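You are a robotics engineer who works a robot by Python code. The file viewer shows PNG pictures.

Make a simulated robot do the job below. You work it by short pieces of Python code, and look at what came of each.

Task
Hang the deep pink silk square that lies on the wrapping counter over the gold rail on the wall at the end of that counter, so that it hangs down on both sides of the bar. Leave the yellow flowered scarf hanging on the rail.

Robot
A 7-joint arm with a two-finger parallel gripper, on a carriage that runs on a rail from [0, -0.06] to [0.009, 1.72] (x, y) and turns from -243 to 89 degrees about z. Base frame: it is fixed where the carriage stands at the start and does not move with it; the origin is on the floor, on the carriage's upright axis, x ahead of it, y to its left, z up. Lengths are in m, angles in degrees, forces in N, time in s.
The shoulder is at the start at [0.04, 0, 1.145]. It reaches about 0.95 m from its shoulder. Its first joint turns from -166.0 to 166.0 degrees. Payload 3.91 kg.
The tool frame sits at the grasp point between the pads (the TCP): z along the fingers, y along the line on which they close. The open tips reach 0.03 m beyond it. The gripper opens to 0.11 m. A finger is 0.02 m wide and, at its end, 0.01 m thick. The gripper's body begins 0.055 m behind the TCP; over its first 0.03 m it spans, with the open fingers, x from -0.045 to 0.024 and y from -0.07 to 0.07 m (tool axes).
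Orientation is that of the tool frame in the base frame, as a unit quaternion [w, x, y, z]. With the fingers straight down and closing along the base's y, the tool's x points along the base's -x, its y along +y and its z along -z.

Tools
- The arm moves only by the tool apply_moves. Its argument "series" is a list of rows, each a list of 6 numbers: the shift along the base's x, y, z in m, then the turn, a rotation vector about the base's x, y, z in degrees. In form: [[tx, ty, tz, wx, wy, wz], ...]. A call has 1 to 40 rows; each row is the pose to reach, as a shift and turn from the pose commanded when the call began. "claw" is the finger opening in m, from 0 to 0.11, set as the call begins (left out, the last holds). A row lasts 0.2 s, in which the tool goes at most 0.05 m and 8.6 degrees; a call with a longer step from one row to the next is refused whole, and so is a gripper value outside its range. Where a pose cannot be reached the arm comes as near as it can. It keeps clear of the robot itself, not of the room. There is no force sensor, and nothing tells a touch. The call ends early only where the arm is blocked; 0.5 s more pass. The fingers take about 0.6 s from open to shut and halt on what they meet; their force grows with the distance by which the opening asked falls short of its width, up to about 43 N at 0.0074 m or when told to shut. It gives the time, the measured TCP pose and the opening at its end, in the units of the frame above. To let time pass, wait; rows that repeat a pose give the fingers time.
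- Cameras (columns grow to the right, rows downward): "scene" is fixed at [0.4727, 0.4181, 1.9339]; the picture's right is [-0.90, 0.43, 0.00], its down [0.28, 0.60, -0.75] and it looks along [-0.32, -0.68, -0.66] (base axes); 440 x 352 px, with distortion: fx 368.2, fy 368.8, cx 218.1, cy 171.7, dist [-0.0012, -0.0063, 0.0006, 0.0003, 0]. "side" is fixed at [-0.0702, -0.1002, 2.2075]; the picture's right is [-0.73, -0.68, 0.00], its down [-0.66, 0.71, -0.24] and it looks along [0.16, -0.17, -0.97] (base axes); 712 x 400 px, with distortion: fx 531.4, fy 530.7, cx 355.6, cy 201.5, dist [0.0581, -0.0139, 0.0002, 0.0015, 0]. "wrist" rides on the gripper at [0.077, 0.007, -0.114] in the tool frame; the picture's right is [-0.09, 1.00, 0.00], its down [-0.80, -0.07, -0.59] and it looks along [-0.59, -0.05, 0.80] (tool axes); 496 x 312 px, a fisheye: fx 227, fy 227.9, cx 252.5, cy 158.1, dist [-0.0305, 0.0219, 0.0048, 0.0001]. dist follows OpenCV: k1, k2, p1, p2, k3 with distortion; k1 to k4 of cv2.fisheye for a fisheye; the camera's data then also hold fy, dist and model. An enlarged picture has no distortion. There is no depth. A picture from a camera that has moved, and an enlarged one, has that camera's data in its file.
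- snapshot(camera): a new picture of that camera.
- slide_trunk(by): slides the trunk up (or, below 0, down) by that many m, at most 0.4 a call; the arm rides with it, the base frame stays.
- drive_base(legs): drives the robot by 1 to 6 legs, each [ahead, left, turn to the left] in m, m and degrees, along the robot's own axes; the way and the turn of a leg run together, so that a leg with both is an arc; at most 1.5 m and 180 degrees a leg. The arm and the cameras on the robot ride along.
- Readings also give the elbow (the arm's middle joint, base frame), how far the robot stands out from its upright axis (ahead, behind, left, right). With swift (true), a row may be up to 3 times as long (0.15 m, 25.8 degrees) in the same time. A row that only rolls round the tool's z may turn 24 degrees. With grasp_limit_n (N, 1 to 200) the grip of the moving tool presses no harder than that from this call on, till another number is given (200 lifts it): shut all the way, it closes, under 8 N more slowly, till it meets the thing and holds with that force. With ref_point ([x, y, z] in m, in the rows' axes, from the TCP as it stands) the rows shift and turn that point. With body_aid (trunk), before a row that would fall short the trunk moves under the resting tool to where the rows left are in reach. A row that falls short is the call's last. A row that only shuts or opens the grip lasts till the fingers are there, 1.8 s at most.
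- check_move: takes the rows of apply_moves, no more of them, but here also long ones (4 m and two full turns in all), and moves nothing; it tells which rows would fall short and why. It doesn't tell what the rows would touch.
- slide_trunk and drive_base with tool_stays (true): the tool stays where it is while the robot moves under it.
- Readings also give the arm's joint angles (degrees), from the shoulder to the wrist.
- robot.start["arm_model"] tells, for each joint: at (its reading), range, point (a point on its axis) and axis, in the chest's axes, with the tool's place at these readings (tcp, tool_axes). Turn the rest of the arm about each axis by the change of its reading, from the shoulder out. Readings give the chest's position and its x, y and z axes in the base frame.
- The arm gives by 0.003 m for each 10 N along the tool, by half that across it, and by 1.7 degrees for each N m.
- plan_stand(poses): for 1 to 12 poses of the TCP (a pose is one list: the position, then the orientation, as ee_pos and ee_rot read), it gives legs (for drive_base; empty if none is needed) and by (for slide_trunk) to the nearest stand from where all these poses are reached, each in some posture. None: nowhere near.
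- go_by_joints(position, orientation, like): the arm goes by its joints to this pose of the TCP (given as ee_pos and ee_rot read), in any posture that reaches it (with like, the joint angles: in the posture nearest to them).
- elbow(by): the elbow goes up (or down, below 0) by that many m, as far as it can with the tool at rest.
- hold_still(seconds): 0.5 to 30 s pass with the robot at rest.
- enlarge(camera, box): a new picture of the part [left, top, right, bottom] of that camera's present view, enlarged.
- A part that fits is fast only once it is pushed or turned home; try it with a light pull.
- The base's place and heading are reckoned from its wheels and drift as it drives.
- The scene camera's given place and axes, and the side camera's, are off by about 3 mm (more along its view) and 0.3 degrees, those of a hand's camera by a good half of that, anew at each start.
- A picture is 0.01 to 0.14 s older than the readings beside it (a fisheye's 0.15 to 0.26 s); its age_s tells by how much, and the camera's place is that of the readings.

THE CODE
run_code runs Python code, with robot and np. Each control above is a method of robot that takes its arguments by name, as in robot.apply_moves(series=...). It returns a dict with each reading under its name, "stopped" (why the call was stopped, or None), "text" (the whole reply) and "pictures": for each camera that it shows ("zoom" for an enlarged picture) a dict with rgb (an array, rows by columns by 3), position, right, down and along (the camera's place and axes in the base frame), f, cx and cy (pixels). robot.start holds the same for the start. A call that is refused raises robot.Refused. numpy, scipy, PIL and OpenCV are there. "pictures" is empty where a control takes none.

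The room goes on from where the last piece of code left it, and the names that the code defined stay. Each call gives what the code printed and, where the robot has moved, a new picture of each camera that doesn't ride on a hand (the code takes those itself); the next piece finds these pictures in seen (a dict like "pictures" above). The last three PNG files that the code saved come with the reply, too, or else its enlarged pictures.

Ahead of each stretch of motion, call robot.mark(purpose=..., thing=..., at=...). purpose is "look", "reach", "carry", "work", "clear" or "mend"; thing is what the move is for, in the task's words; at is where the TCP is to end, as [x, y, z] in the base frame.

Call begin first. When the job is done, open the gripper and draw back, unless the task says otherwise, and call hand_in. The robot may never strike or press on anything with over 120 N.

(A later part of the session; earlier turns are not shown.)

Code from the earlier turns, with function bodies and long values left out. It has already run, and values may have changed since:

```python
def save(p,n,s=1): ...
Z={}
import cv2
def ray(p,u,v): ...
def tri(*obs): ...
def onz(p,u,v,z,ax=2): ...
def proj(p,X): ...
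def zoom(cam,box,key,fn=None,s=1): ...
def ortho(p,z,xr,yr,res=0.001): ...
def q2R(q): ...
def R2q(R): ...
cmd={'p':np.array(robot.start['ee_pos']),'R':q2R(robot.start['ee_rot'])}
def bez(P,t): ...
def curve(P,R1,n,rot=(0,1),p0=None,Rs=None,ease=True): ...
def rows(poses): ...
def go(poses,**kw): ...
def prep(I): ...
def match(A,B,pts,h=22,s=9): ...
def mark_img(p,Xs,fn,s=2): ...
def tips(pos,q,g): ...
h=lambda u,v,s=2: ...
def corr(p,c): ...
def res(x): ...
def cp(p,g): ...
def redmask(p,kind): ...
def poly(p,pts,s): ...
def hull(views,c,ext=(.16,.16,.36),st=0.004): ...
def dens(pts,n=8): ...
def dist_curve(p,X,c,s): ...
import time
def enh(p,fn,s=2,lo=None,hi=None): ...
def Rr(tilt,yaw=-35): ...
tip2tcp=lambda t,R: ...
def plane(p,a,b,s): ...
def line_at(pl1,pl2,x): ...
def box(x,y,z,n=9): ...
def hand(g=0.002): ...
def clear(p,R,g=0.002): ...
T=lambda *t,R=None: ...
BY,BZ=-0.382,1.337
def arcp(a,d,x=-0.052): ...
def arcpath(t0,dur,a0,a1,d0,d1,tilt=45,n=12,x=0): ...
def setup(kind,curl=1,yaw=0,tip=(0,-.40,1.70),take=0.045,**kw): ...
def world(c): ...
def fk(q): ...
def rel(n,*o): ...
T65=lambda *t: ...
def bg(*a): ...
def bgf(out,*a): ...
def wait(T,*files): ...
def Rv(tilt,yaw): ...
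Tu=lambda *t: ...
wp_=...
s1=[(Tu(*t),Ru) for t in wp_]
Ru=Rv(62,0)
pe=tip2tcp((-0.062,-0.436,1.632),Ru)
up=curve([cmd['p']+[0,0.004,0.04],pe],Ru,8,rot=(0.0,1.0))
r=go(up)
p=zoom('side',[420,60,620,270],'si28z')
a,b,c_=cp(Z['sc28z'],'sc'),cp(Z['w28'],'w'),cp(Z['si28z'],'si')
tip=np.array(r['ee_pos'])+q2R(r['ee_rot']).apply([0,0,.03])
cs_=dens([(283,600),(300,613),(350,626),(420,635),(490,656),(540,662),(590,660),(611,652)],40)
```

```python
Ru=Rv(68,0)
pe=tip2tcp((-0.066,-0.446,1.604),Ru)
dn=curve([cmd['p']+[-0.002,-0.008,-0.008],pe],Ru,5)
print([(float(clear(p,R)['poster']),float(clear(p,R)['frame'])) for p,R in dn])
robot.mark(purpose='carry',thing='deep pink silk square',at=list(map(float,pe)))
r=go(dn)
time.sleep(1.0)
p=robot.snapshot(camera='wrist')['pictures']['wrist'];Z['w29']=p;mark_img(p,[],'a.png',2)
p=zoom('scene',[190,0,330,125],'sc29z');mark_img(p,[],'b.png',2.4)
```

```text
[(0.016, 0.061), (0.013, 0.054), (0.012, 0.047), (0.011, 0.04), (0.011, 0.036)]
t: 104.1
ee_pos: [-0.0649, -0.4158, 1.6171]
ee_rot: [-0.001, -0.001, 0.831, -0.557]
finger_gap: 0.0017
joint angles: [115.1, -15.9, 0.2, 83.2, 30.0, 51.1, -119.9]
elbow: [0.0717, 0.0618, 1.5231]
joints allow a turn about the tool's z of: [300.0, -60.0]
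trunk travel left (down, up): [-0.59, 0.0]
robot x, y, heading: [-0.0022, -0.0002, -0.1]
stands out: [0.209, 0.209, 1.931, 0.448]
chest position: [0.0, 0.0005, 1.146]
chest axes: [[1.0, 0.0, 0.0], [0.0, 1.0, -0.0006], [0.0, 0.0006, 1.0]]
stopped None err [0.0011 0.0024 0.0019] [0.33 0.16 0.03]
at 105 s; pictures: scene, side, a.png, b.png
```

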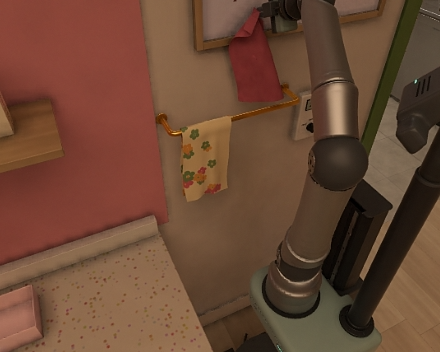

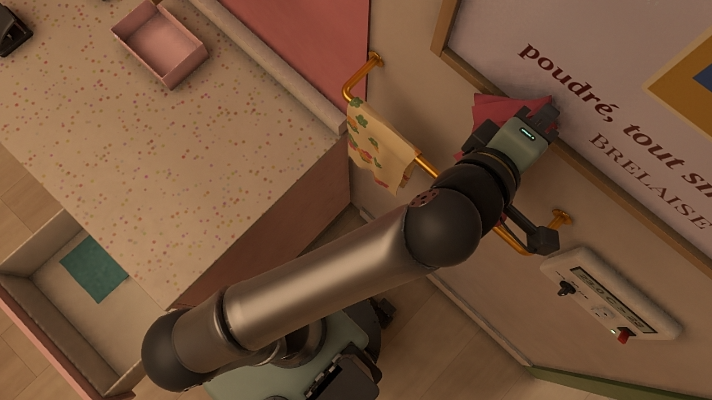

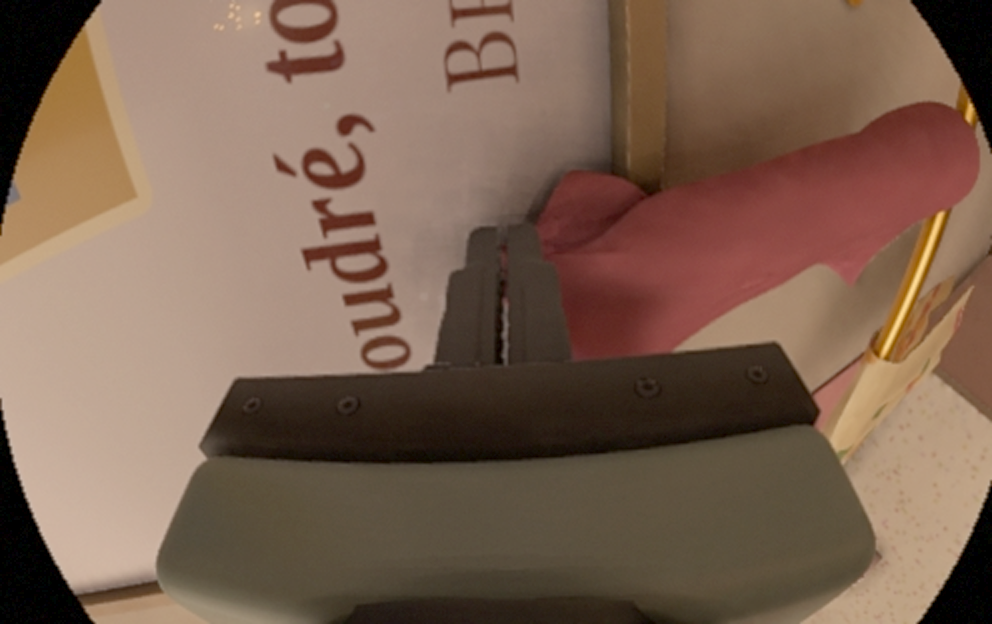

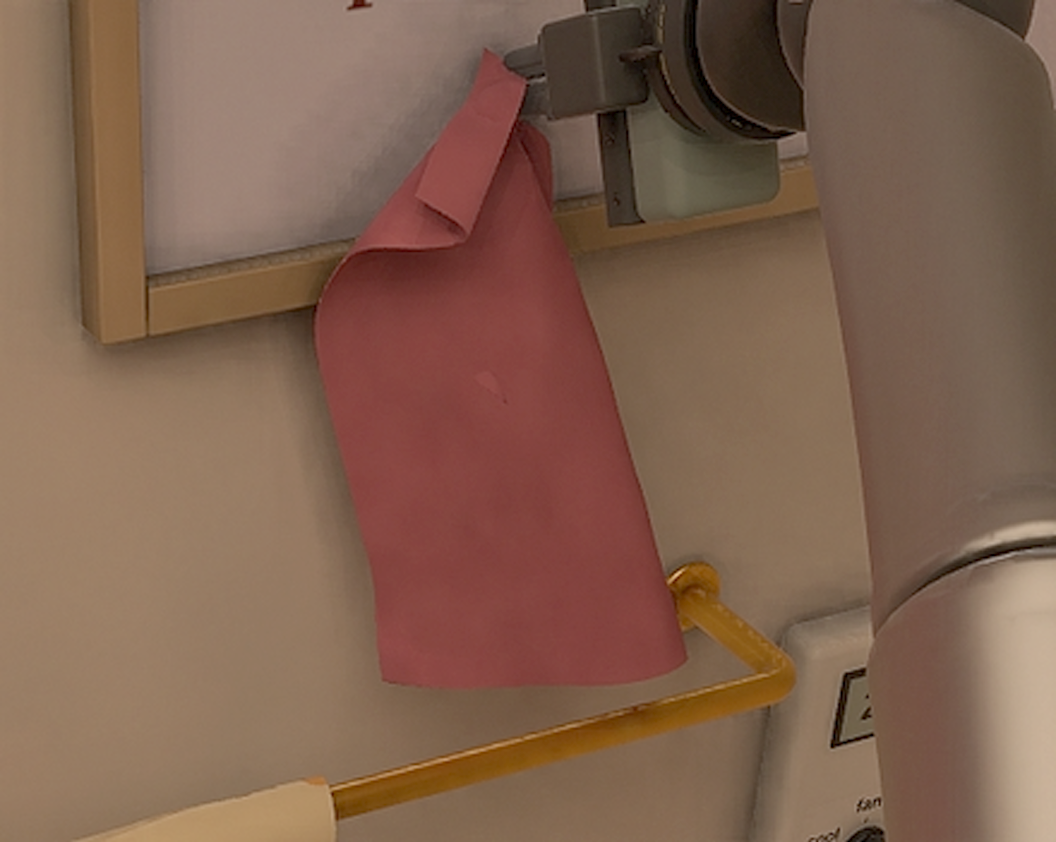

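```python
s_=open('cs2.py').read()
s_=s_.replace("""        return [np.concatenate(z) for z in zip(*o)]""","""            for c,rad in [(np.array([-.463,1.539]),.013)]:
                a=x[s.E[:,0],1:]-c;e=x[s.E[:,1],1:]-c-a;t=np.clip(-dot(a,e)/(dot(e,e)+1e-7),0,1);q=a+t[:,None]*e;d=np.linalg.norm(q,axis=1)
                k=np.where(d<rad+marg+.006)[0];N=np.c_[np.zeros(len(k)),q[k]/d[k,None]];o.append((np.c_[s.E[k],s.E[k]],np.c_[1-t[k],t[k],0*k,0*k],N,N[:,1:]@c+rad,np.full(len(k),.4)))
        return [np.concatenate(z) for z in zip(*o)]""")
s_=s_.replace("(Rot.from_euler('z',q[4],degrees=True)*Rot.from_euler('x',-q[3],degrees=True))","(Rot.from_euler('x',-q[3],degrees=True)*Rot.from_euler('z',q[4],degrees=True))")
open('cs2.py','w').write(s_)
job=r'''
import sys,copy,cv2
from job3 import *
ims=[]
for seed in range(int(sys.argv[1]),int(sys.argv[2])):
    P=params(seed);c=C2(**P);g=.3/(P['nv']-1);pin,loc=pick(c,.1,g,seed,g=g);c.x+=[0,-.36,1.66];rail(c);o={};e=.05-2*g;fr=[]
    run(c,pin,loc,[(0,0,-.36,1.66,0,0),(.8,0,-.36,1.66,65,0),(1.5,0,-.36,1.66,65,0)]);fr.append(c.x-[0,0,.2])
    A=lambda sp,st:[p[:5]+(180,) for p in arc([(a,d+e,t) for a,d,t in sp],(st[0],st[1]+e,st[2]))]
    run(c,pin,loc,[(0,0,-.36,1.66,65,0),(.6,0,-.36,1.66,35,30),(2.6,0,-.37,1.66,35,180),(3.2,0,-.41,1.66,35,180),(3.8,0,-.415,1.65,35,180)]);fr.append(c.x-[0,0,.2])
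    k=c.x[:,2]<1.45;o['hem y']=c.x[k,1].max().round(3)
    run(c,pin,loc,[(0,0,-.415,1.65,35,180),(.8,0,-.425,1.56,35,180),(2,0,-.425,1.42+e,35,180),(2.3,0,*arcp(-20,.075+e),35,180)]);fr.append(c.x.copy())
    run(c,pin,loc,A([(0,.07,35),(25,.07,35),(50,.07,35)],(-20,.075,35)));o['s50']=sh(c);fr.append(c.x.copy())
    if 0.1<o['s50']<.55:
        for r in (.07,.085):
            d=copy.deepcopy(c);run(d,pin,loc,A([(66,(r+.07)/2,35),(82,r,37),(98,r,40),(114,r,43),(128,r,45),(135,r,45),(135,r,45),(135,r,45)],(50,.07,35)));s0=sh(d);fr.append(d.x.copy())
            for k in range(200):d.step(.01)
            o[r]=(s0,sh(d));fr.append(d.x.copy())
    while len(fr)<8:fr.append(fr[-1])
    print(seed,*P.values(),o,flush=True);ims.append(draw(fr,c.T,sc=330,W=110,Hh=130));cv2.imwrite('j4_%s.jpg'%sys.argv[1],np.vstack(ims))
'''
open('job4.py','w').write(job)
J=[bgf('o4a.txt','job4.py','100','106'),bgf('o4b.txt','job4.py','120','126')]
wait(285)
```

```text
[None, None]
at 105 s; pictures: none, as the robot has not moved
```

```python
wait(200,'o4a.txt','o4b.txt')
A_,B_=cv2.imread('j4_100.jpg'),cv2.imread('j4_120.jpg');n=min(len(A_),len(B_));cv2.imwrite('a.png',np.hstack([A_[:n],B_[:n]]))
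```

```text
[0, 0]
100 0.019 8.3 0.12 False 1.5 11 16 {'hem y': np.float64(-0.378), 's50': 0.36, 0.07: (0.4, -1), 0.085: (0.46, 0.45)}
101 0.019 22.7 0.04 True 3.9 11 16 {'hem y': np.float64(-0.366), 's50': 0.34, 0.07: (0.4, 0.41), 0.085: (0.46, 0.4)}
102 0.02 32.7 0.1 False 3.5 9 13 {'hem y': np.float64(-0.389), 's50': 0.36, 0.07: (0.43, 0.5), 0.085: (0.5, 0.5)}
103 0.018 5.8 0.07 False 3.6 11 16 {'hem y': np.float64(-0.376), 's50': 0.38, 0.07: (0.41, -1), 0.085: (0.46, 0.45)}
104 0.015 7.0 0.21 True 2.1 11 16 {'hem y': np.float64(-0.401), 's50': 0.38, 0.07: (0.38, -1), 0.085: (0.45, 0.44)}
105 0.015 10.0 0.22 True 3.4 9 13 {'hem y': np.float64(-0.363), 's50': 0.37, 0.07: (0.4, 0.4), 0.085: (0.46, 0.45)}

120 0.021 18.6 0.17 True 3.1 9 13 {'hem y': np.float64(-0.382), 's50': 0.37, 0.07: (0.41, 2), 0.085: (0.47, 0.39)}
121 0.015 6.5 0.08 True 4.4 11 16 {'hem y': np.float64(-0.391), 's50': 0.37, 0.07: (0.39, -1), 0.085: (0.45, 0.45)}
122 0.016 35.8 0.09 True 2.9 11 16 {'hem y': np.float64(-0.39), 's50': 0.43, 0.07: (0.39, 0.35), 0.085: (0.44, 0.45)}
123 0.021 8.5 0.08 False 4.0 9 13 {'hem y': np.float64(-0.383), 's50': 0.36, 0.07: (0.42, -1), 0.085: (0.48, 0.5)}
124 0.015 41.5 0.16 True 2.8 11 16 {'hem y': np.float64(-0.391), 's50': 0.32, 0.07: (0.38, 2), 0.085: (0.45, 0.45)}
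125 0.019 3.9 0.17 True 2.0 11 16 {'hem y': np.float64(-0.345), 's50': 2}
at 105 s; pictures: a.png
```

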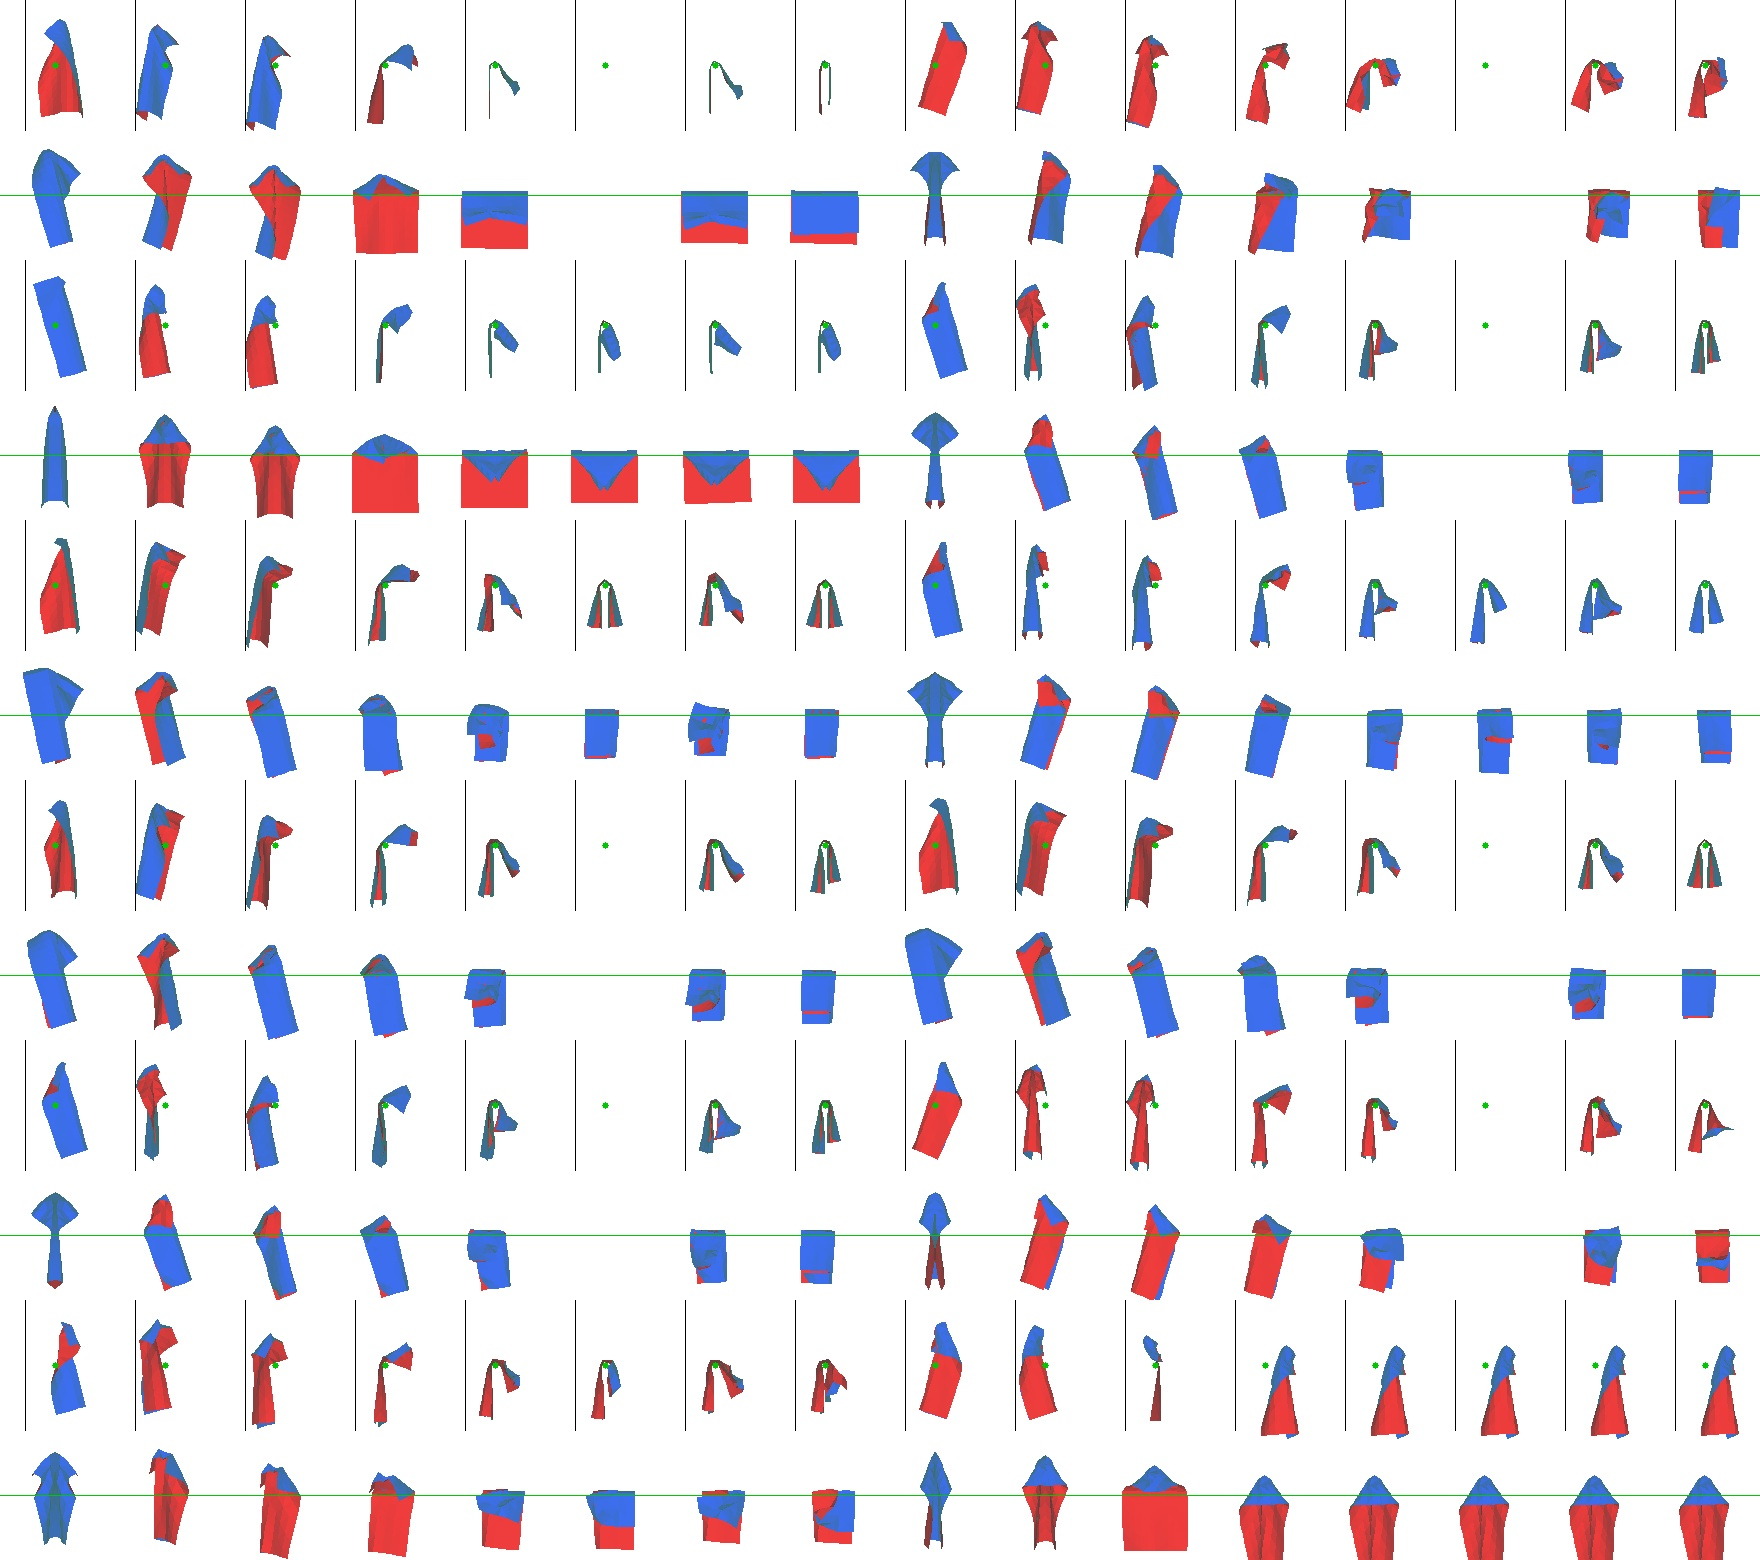

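```python
print(cmd['p'], [j.poll() for j in J])
n=26;fl=[]
for k in range(1,n+1):
    f=k/n;sm=lambda t:(lambda t:t*t*(3-2*t))(float(np.clip(t,0,1)))
    tilt=68+(48-68)*sm(f/0.4);yaw=-180*float(np.clip((f-0.04)/0.96,0,1))
    y=-0.446+0.10*sm(f/0.3)-0.04*sm((f-0.7)/0.3);z=1.604+0.031*sm(f/0.25)
    R=Rr(tilt,yaw);fl.append((tip2tcp((-0.066-0.004*f,y,z),R),R))
print(min(clear(p,R)['poster'] for p,R in fl),min(clear(p,R)['frame'] for p,R in fl))
ck=robot.check_move(series=rows(fl))['text'];print(ck)
Rf=Rr(48,-180)
later=[(tip2tcp(t,Rf),Rf) for t in [(-0.07,-0.41,1.62),(-0.07,-0.42,1.42),arcp(45,.07,-.07),arcp(90,.085,-.07),arcp(135,.09,-.07)]]
ck2=robot.check_move(series=rows(fl+later))['text'];print(ck2)
if ck.startswith('every') and ck2.startswith('every'):
    robot.mark(purpose='mend',thing='deep pink silk square',at=list(map(float,fl[-1][0])))
    r=go(fl);time.sleep(1.0)
    p=robot.snapshot(camera='wrist')['pictures']['wrist'];Z['w30']=p;mark_img(p,[],'a.png',2)
    p=zoom('scene',[190,0,330,125],'sc30z');mark_img(p,[],'b.png',2.4)
    p=zoom('side',[420,60,620,270],'si30z');mark_img(p,[],'c.png',1.8)
```

```text
[-0.066      -0.41818448  1.6152382 ] [0, 0]
0.015 0.039
every row is in reach
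every row is in reach
t: 110.5
ee_pos: [-0.0691, -0.3642, 1.6563]
ee_rot: [0.406, 0.914, 0.001, 0.0]
finger_gap: 0.0017
joint angles: [140.1, -7.1, 17.3, 55.3, 25.5, 88.1, 67.1]
elbow: [0.0571, 0.0015, 1.524]
joints allow a turn about the tool's z of: [100.0, -240.0]
trunk travel left (down, up): [-0.59, 0.0]
robot x, y, heading: [-0.0022, -0.0002, -0.1]
stands out: [0.209, 0.209, 1.931, 0.394]
chest position: [0.0001, -0.0001, 1.1458]
chest axes: [[1.0, 0.0, -0.0001], [0.0, 1.0, 0.0], [0.0001, 0.0, 1.0]]
stopped None err [ 0.0009 -0.0005  0.0012] [0.1  0.05 0.1 ]
at 112 s; pictures: scene, side, a.png, b.png, c.png
```

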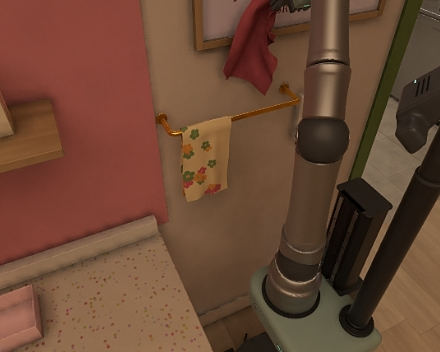

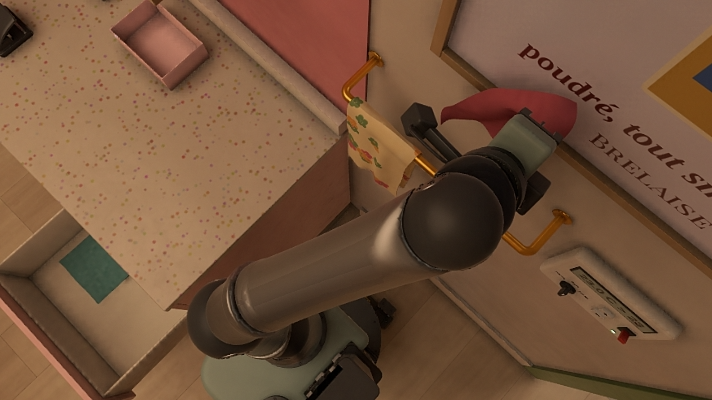

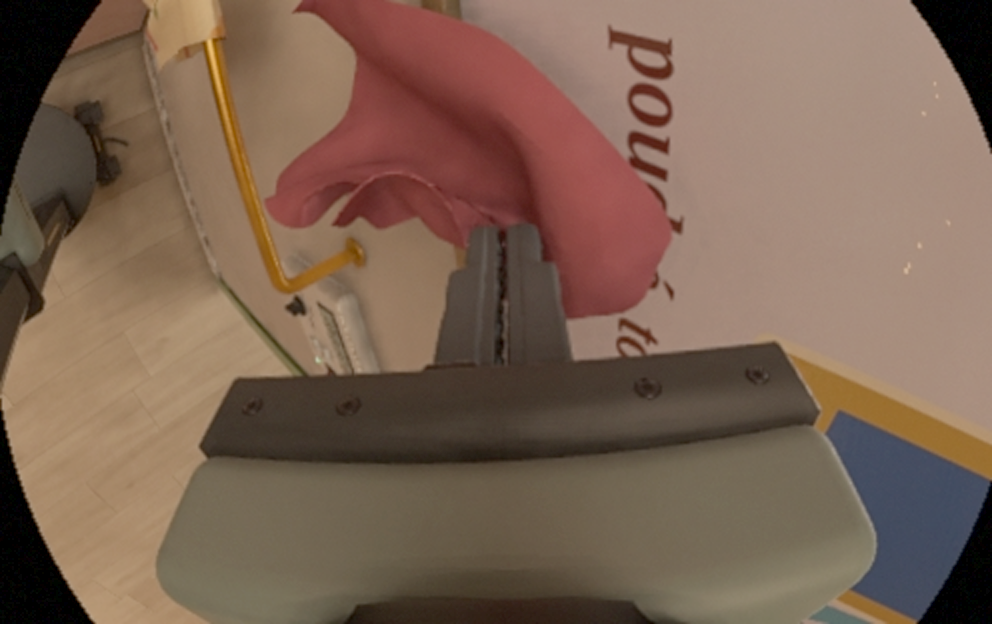

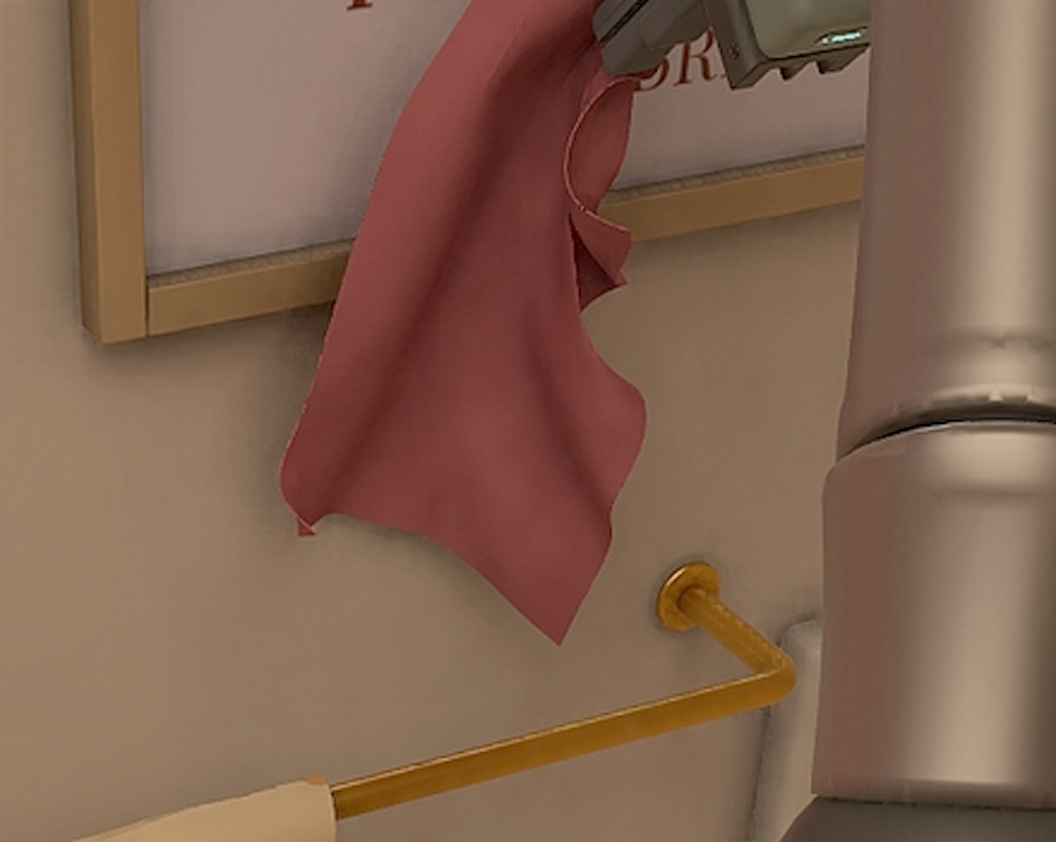

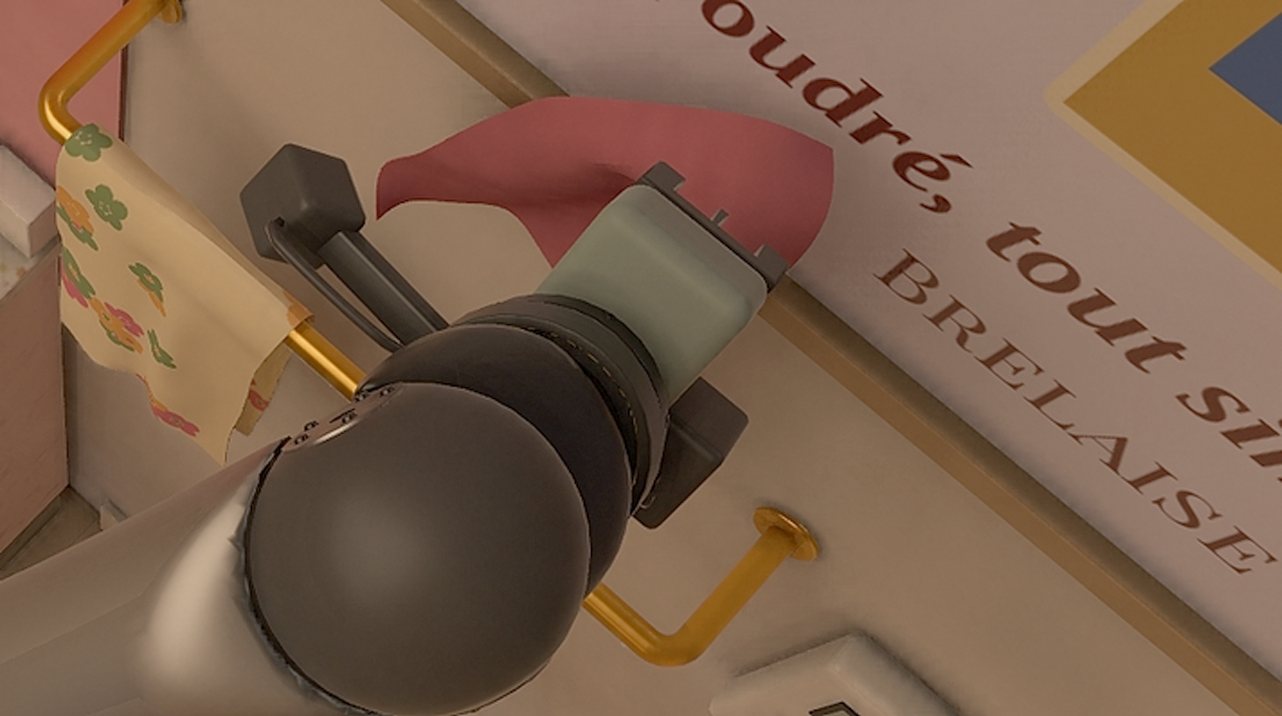

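```python
a,b,c_=cp(Z['sc30z'],'sc'),cp(Z['w30'],'w'),cp(Z['si30z'],'si')
tip=np.array(r['ee_pos'])+q2R(r['ee_rot']).apply([0,0,.03]);print(tip)
rel('left low',(a,*h(300,535,2.4)),(b,*h(295,12)),(c_,*h(378,218,1.8)))
rel('lowest',(a,*h(559,645,2.4)),(b,*h(266,200)))
rel('right bulge',(a,*h(645,420,2.4)),(b,*h(305,227)))
rel('right bulge2',(a,*h(611,540,2.4)),(b,*h(275,220)))
rel('C',(a,*h(627,283,2.4)),(b,*h(335,225)))
rel('C2',(a,*h(630,235,2.4)),(b,*h(335,225)))
rel('top',(b,*h(672,235)),(c_,*h(833,148,1.8)))
rel('mid hem',(a,*h(430,540,2.4)),(b,*h(350,110)))
p=zoom('scene',[215,0,305,100],'sc30zz');enh(p,'a.png',2.4)
p=zoom('wrist',[120,0,350,170],'w30z');enh(p,'b.png',2)
p=zoom('side',[430,70,600,170],'si30zz');enh(p,'c.png',1.8)
```

```text
[-0.06907565 -0.38645985  1.63618786]
left low [ 0.114 -0.026 -0.188] [0.0034, 0.0021, 0.0014]
lowest [-0.01   0.    -0.254] [0.011, 0.011]
right bulge [-0.015  0.018 -0.144] [0.0005, 0.0005]
right bulge2 [-0.015  0.016 -0.197] [0.0062, 0.0062]
C [ 0.003  0.025 -0.081] [0.0008, 0.0008]
C2 [ 0.012  0.035 -0.058] [0.0001, 0.0001]
top [-0.007 -0.052  0.038] [0.0041, 0.0041]
mid hem [ 0.029 -0.073 -0.23 ] [0.0011, 0.0011]
at 112 s; pictures: a.png, b.png, c.png
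```

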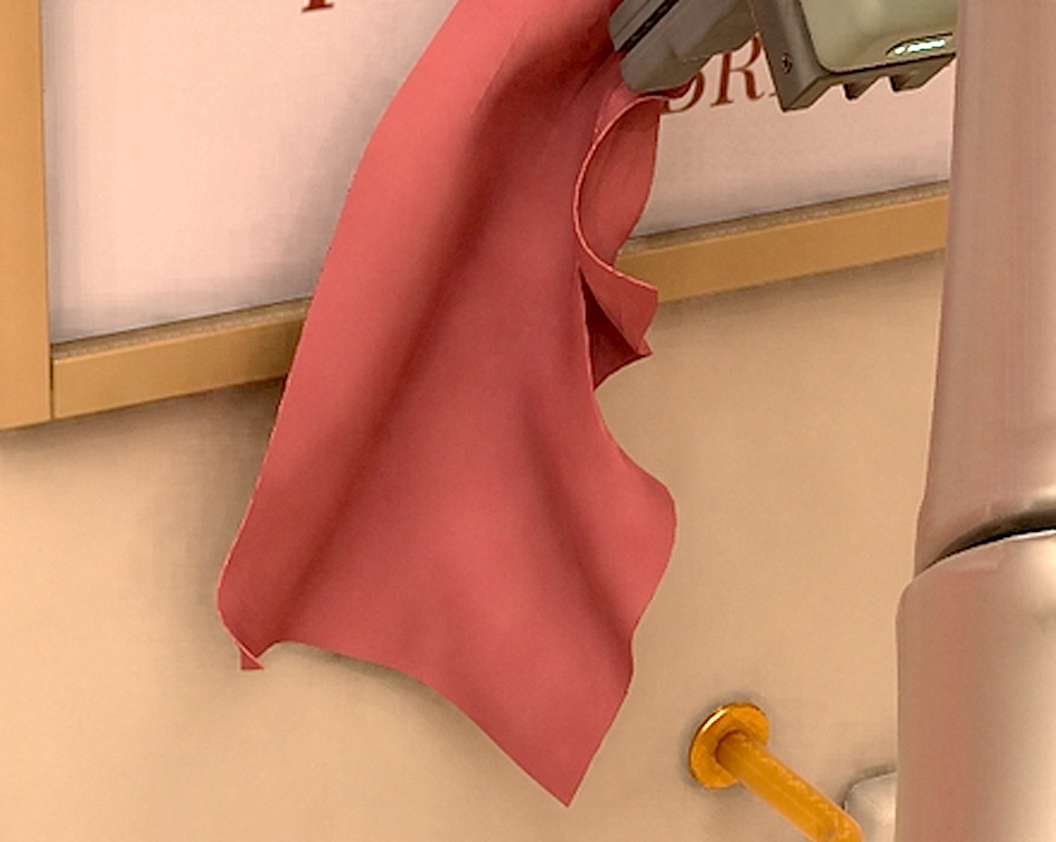

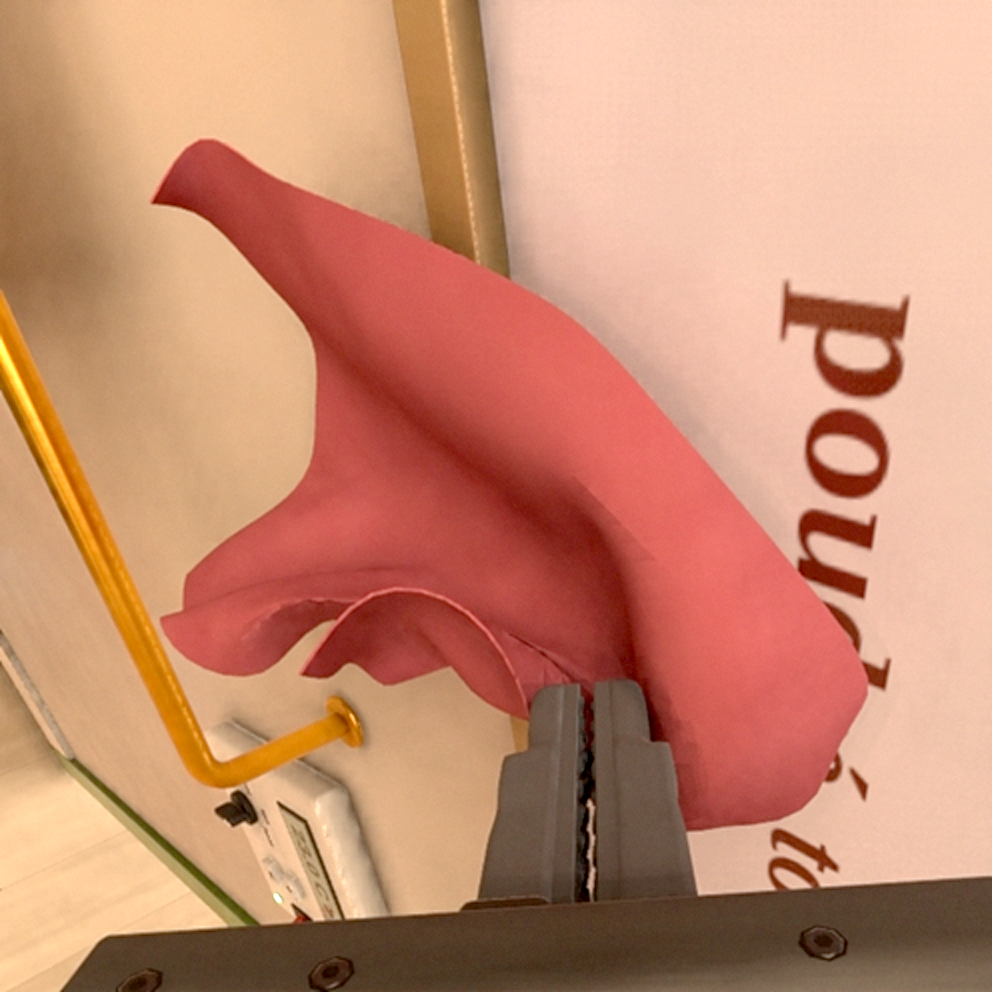

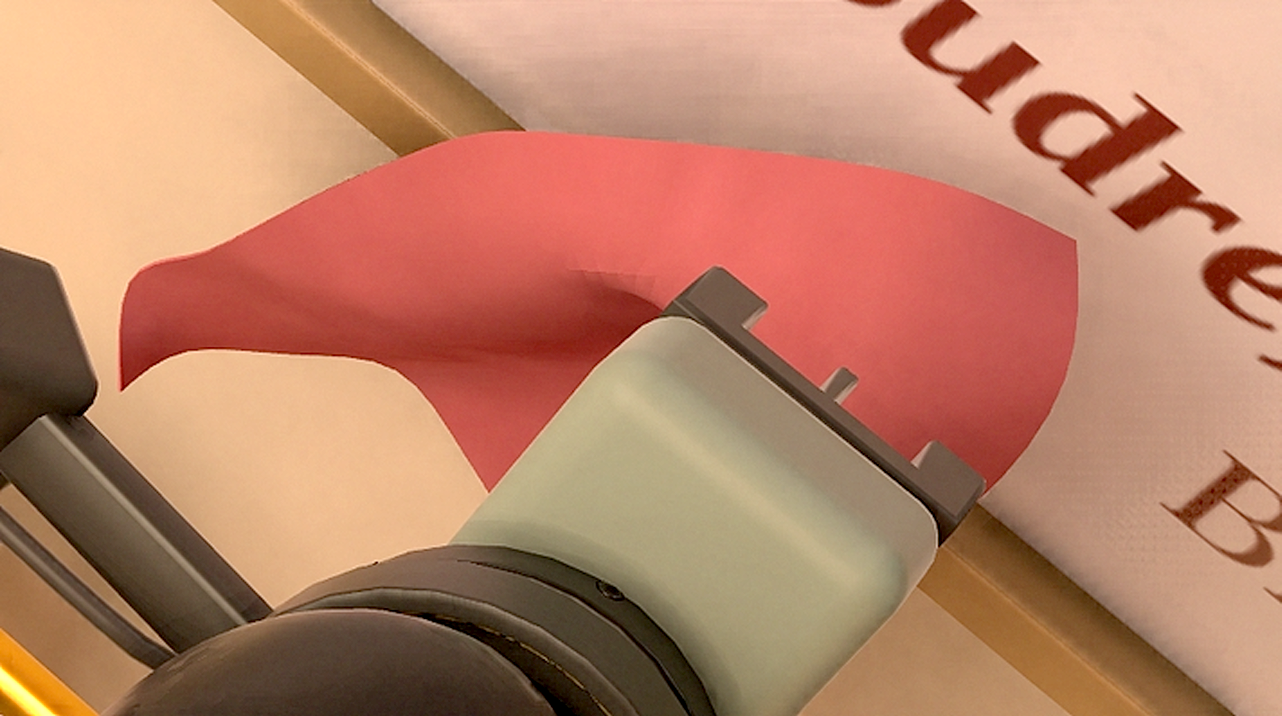

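```python
a,b=cp(Z['sc30zz'],'sc'),cp(Z['w30z'],'w')
X,e=tri((a,*h(569,806,2.4)),(b,*h(187,580)));print('D',X,e)
print('bulge',tri((a,*h(676,520,2.4)),(b,*h(225,672))),tri((a,*h(633,660,2.4)),(b,*h(161,621))))
if X[1]<-0.392 and e[0]<0.006:
    Tf=lambda *t: tip2tcp(t,Rf)
    s2=curve([Tf(-0.085,-0.41,1.625),Tf(-0.098,-0.412,1.56),Tf(-0.10,-0.412,1.49)],Rf,9)
    print([(float(clear(p,R)['frame'])) for p,R in s2])
    robot.mark(purpose='carry',thing='deep pink silk square',at=list(map(float,s2[-1][0])))
    r=go(s2);time.sleep(0.5)
    p=robot.snapshot(camera='wrist')['pictures']['wrist'];Z['w31']=p;mark_img(p,[],'a.png',2)
    p=zoom('scene',[200,25,330,145],'sc31z');mark_img(p,[],'b.png',2.4)
    p=zoom('side',[410,90,610,280],'si31z');mark_img(p,[],'c.png',1.8)
```

```text
D [-0.077  -0.3997  1.3752] [0.0011, 0.0011]
bulge (array([-0.0788, -0.3594,  1.4989]), [0.0003, 0.0003]) (array([-0.0703, -0.3613,  1.4511]), [0.0005, 0.0005])
[0.091, 0.074, 0.058, 0.043, 0.033, 0.031, 0.03, 0.037, 0.042]
t: 114.1
ee_pos: [-0.0987, -0.3906, 1.5103]
ee_rot: [0.407, 0.913, -0.001, -0.001]
finger_gap: 0.0017
joint angles: [135.7, -15.8, 10.6, 91.1, 30.7, 64.7, 52.5]
elbow: [0.0928, 0.0412, 1.5224]
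joints allow a turn about the tool's z of: [120.0, -240.0]
trunk travel left (down, up): [-0.59, 0.0]
robot x, y, heading: [-0.0022, -0.0002, -0.1]
stands out: [0.209, 0.209, 1.931, 0.42]
chest position: [0.0, -0.0002, 1.1458]
chest axes: [[1.0, 0.0, 0.0], [0.0, 1.0, 0.0001], [0.0, -0.0001, 1.0]]
stopped None err [ 0.0013 -0.0009  0.0002] [-0.05  0.06 -0.15]
at 114 s; pictures: scene, side, a.png, b.png, c.png
```

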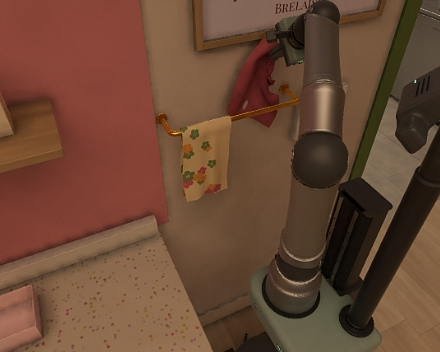

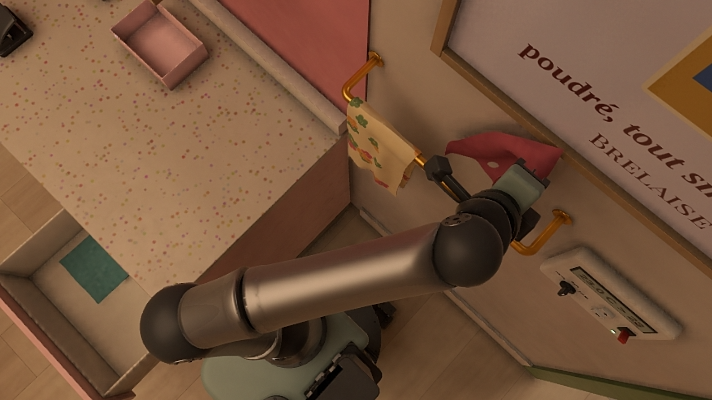

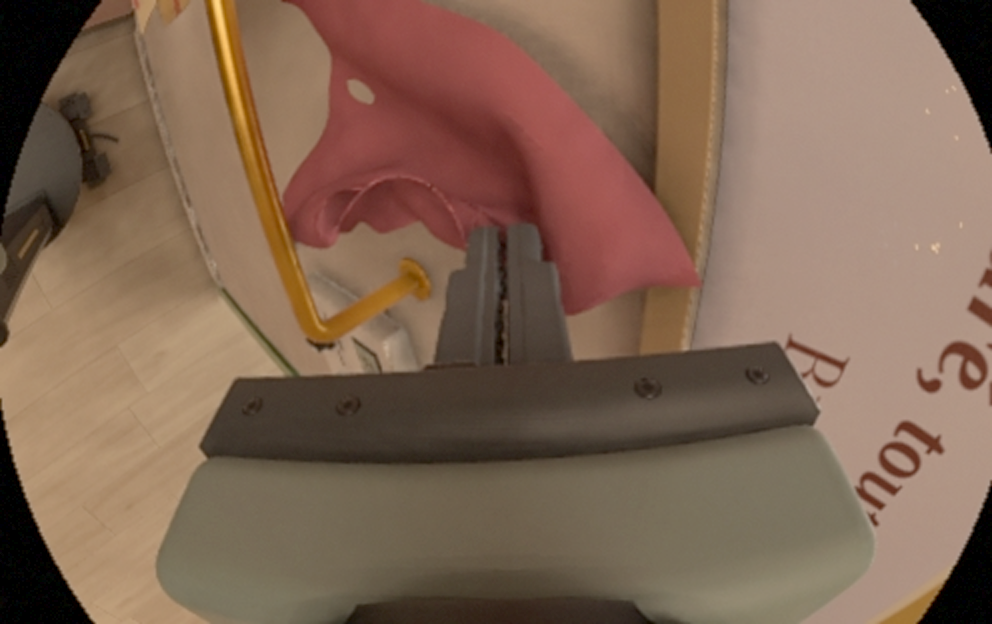

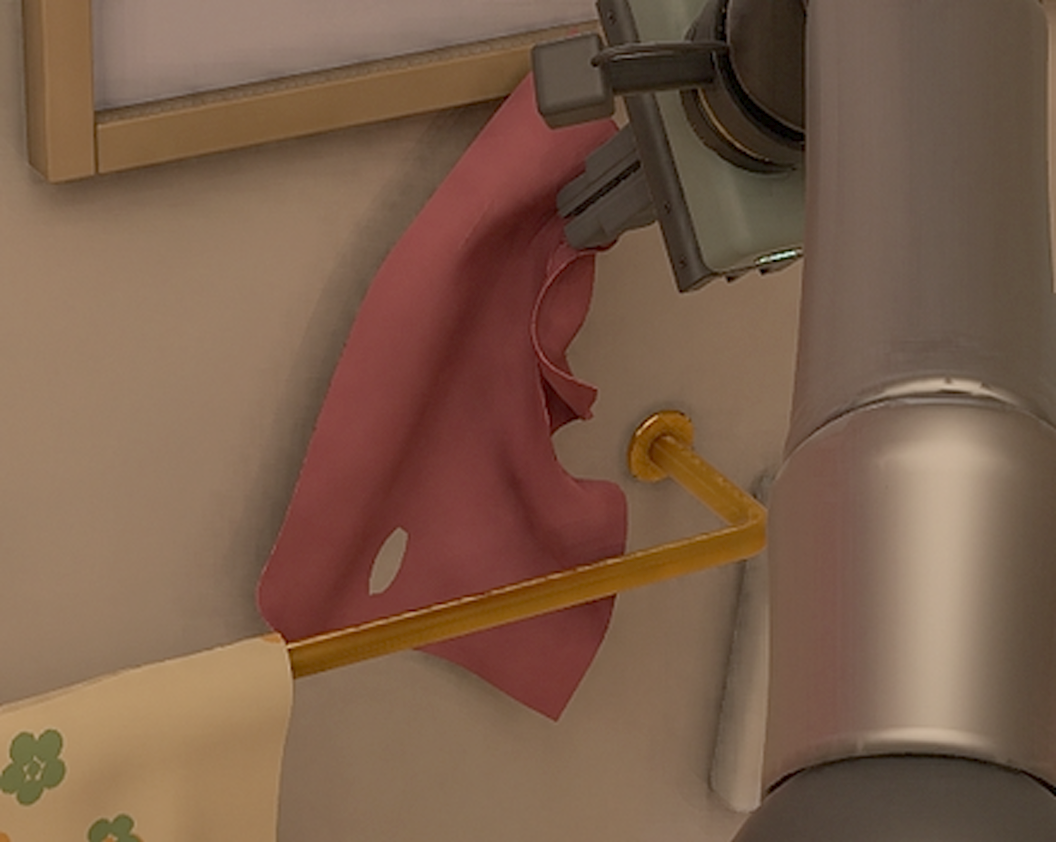

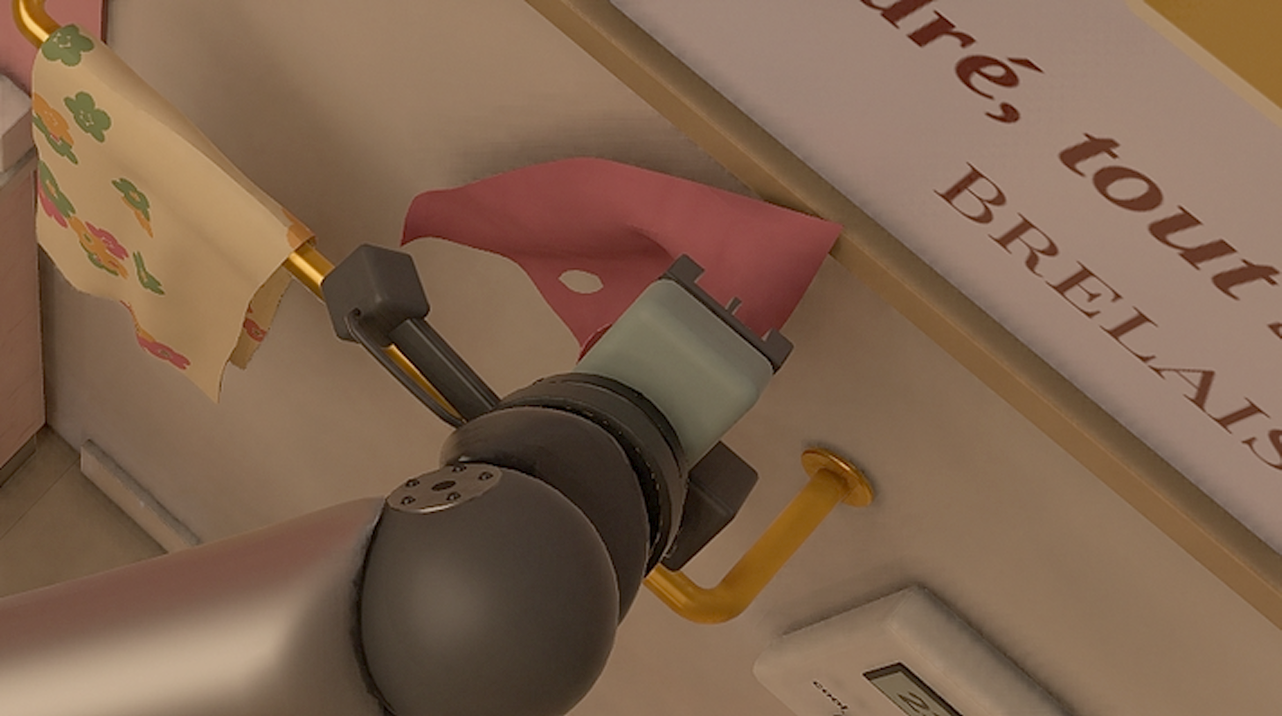

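```python
import inspect
print(cmd, BY, BZ)
zoom('scene',[200,60,330,170],'s0')
zoom('side',[385,145,505,255],'i0')
w=robot.snapshot(camera='wrist')
print(w['text'])
Z['w0']=w['pictures']['wrist']
from PIL import Image
Image.fromarray(Z['s0']['rgb']).save('a.png')
Image.fromarray(Z['i0']['rgb']).save('b.png')
Image.fromarray(Z['w0']['rgb']).resize((992,624),Image.LANCZOS).save('c.png')
```

```text
{'p': array([-0.1       , -0.38970566,  1.51007392]), 'R': Rotation.from_matrix(array([[ 1.00000000e+00,  1.22464680e-16,  6.16297582e-33],
                            [ 8.19448655e-17, -6.69130606e-01, -7.43144825e-01],
                            [-9.10089932e-17,  7.43144825e-01, -6.69130606e-01]]))} -0.382 1.337
taken
at 114 s; pictures: a.png, b.png, c.png
```

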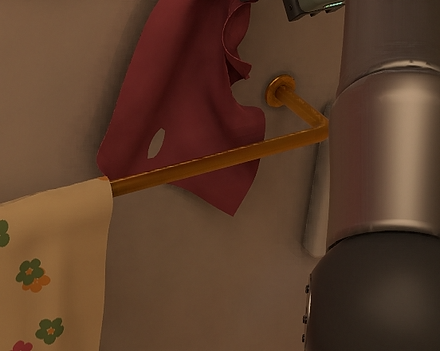

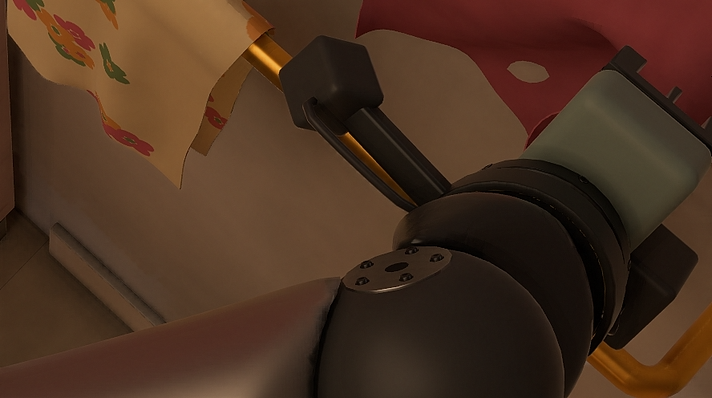

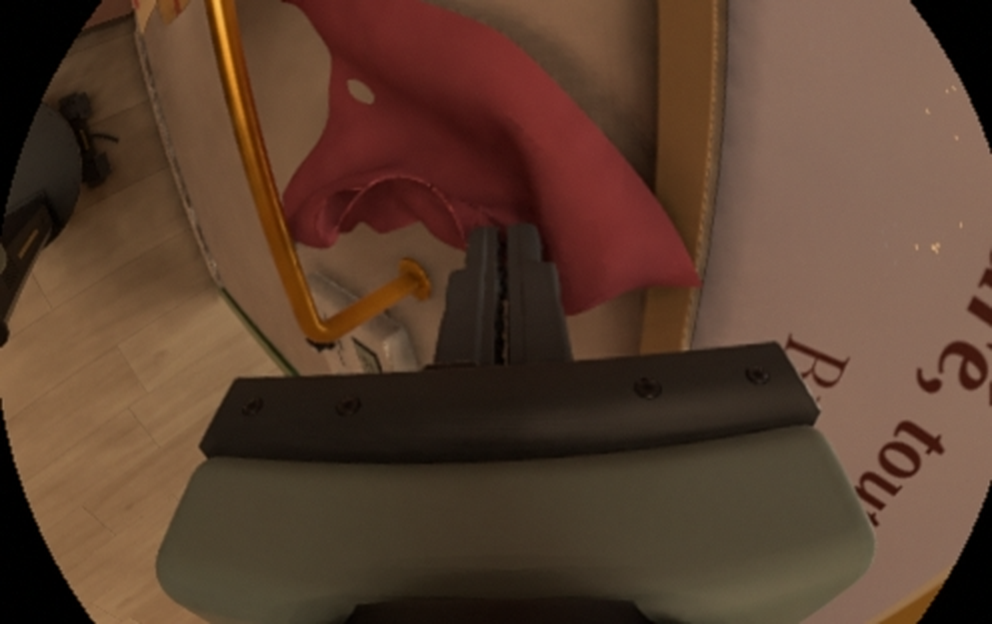

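```python
X0=-0.10
tips=[(X0,-0.412,1.484),(X0,-0.413,1.470),(X0,-0.413,1.452),(X0,-0.413,1.433),(X0,-0.411,1.416)]
for a,d in [(-20,0.069),(-7,0.064),(8,0.062),(23,0.061),(38,0.06),(53,0.06),(68,0.06),(81,0.06),(91,0.06),(96,0.06)]:
    tips.append(arcp(a,d,X0))
poses=[(tip2tcp(t,Rf),Rf) for t in tips]
for t,(p,R) in zip(tips,poses): print(np.round(t,3),clear(p,R))
print(robot.check_move(series=rows(poses))['text'])
```

```text
[-0.1   -0.412  1.484] {'wall': np.float64(0.051), 'poster': np.float64(0.066), 'frame': np.float64(0.047), 'bar': np.float64(0.13)}
[-0.1   -0.413  1.47 ] {'wall': np.float64(0.05), 'poster': np.float64(0.065), 'frame': np.float64(0.052), 'bar': np.float64(0.117)}
[-0.1   -0.413  1.452] {'wall': np.float64(0.05), 'poster': np.float64(0.065), 'frame': np.float64(0.054), 'bar': np.float64(0.099)}
[-0.1   -0.413  1.433] {'wall': np.float64(0.05), 'poster': np.float64(0.065), 'frame': np.float64(0.054), 'bar': np.float64(0.08)}
[-0.1   -0.411  1.416] {'wall': np.float64(0.052), 'poster': np.float64(0.075), 'frame': np.float64(0.056), 'bar': np.float64(0.064)}
[-0.1   -0.406  1.402] {'wall': np.float64(0.058), 'poster': np.float64(0.096), 'frame': np.float64(0.064), 'bar': np.float64(0.048)}
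[-0.1   -0.39   1.401] {'wall': np.float64(0.073), 'poster': np.float64(0.112), 'frame': np.float64(0.08), 'bar': np.float64(0.045)}
[-0.1   -0.373  1.398] {'wall': np.float64(0.09), 'poster': np.float64(0.131), 'frame': np.float64(0.096), 'bar': np.float64(0.046)}
[-0.1   -0.358  1.393] {'wall': np.float64(0.105), 'poster': np.float64(0.152), 'frame': np.float64(0.112), 'bar': np.float64(0.048)}
[-0.1   -0.345  1.384] {'wall': np.float64(0.118), 'poster': np.float64(0.175), 'frame': np.float64(0.127), 'bar': np.float64(0.05)}
[-0.1   -0.334  1.373] {'wall': np.float64(0.129), 'poster': None, 'frame': np.float64(0.141), 'bar': np.float64(0.051)}
[-0.1   -0.326  1.359] {'wall': np.float64(0.137), 'poster': None, 'frame': np.float64(0.153), 'bar': np.float64(0.049)}
[-0.1   -0.323  1.346] {'wall': np.float64(0.14), 'poster': None, 'frame': np.float64(0.162), 'bar': np.float64(0.047)}
[-0.1   -0.322  1.336] {'wall': np.float64(0.141), 'poster': None, 'frame': np.float64(0.167), 'bar': np.float64(0.045)}
[-0.1   -0.322  1.331] {'wall': np.float64(0.141), 'poster': None, 'frame': np.float64(0.17), 'bar': np.float64(0.045)}
every row is in reach
at 114 s; pictures: scene, side
```

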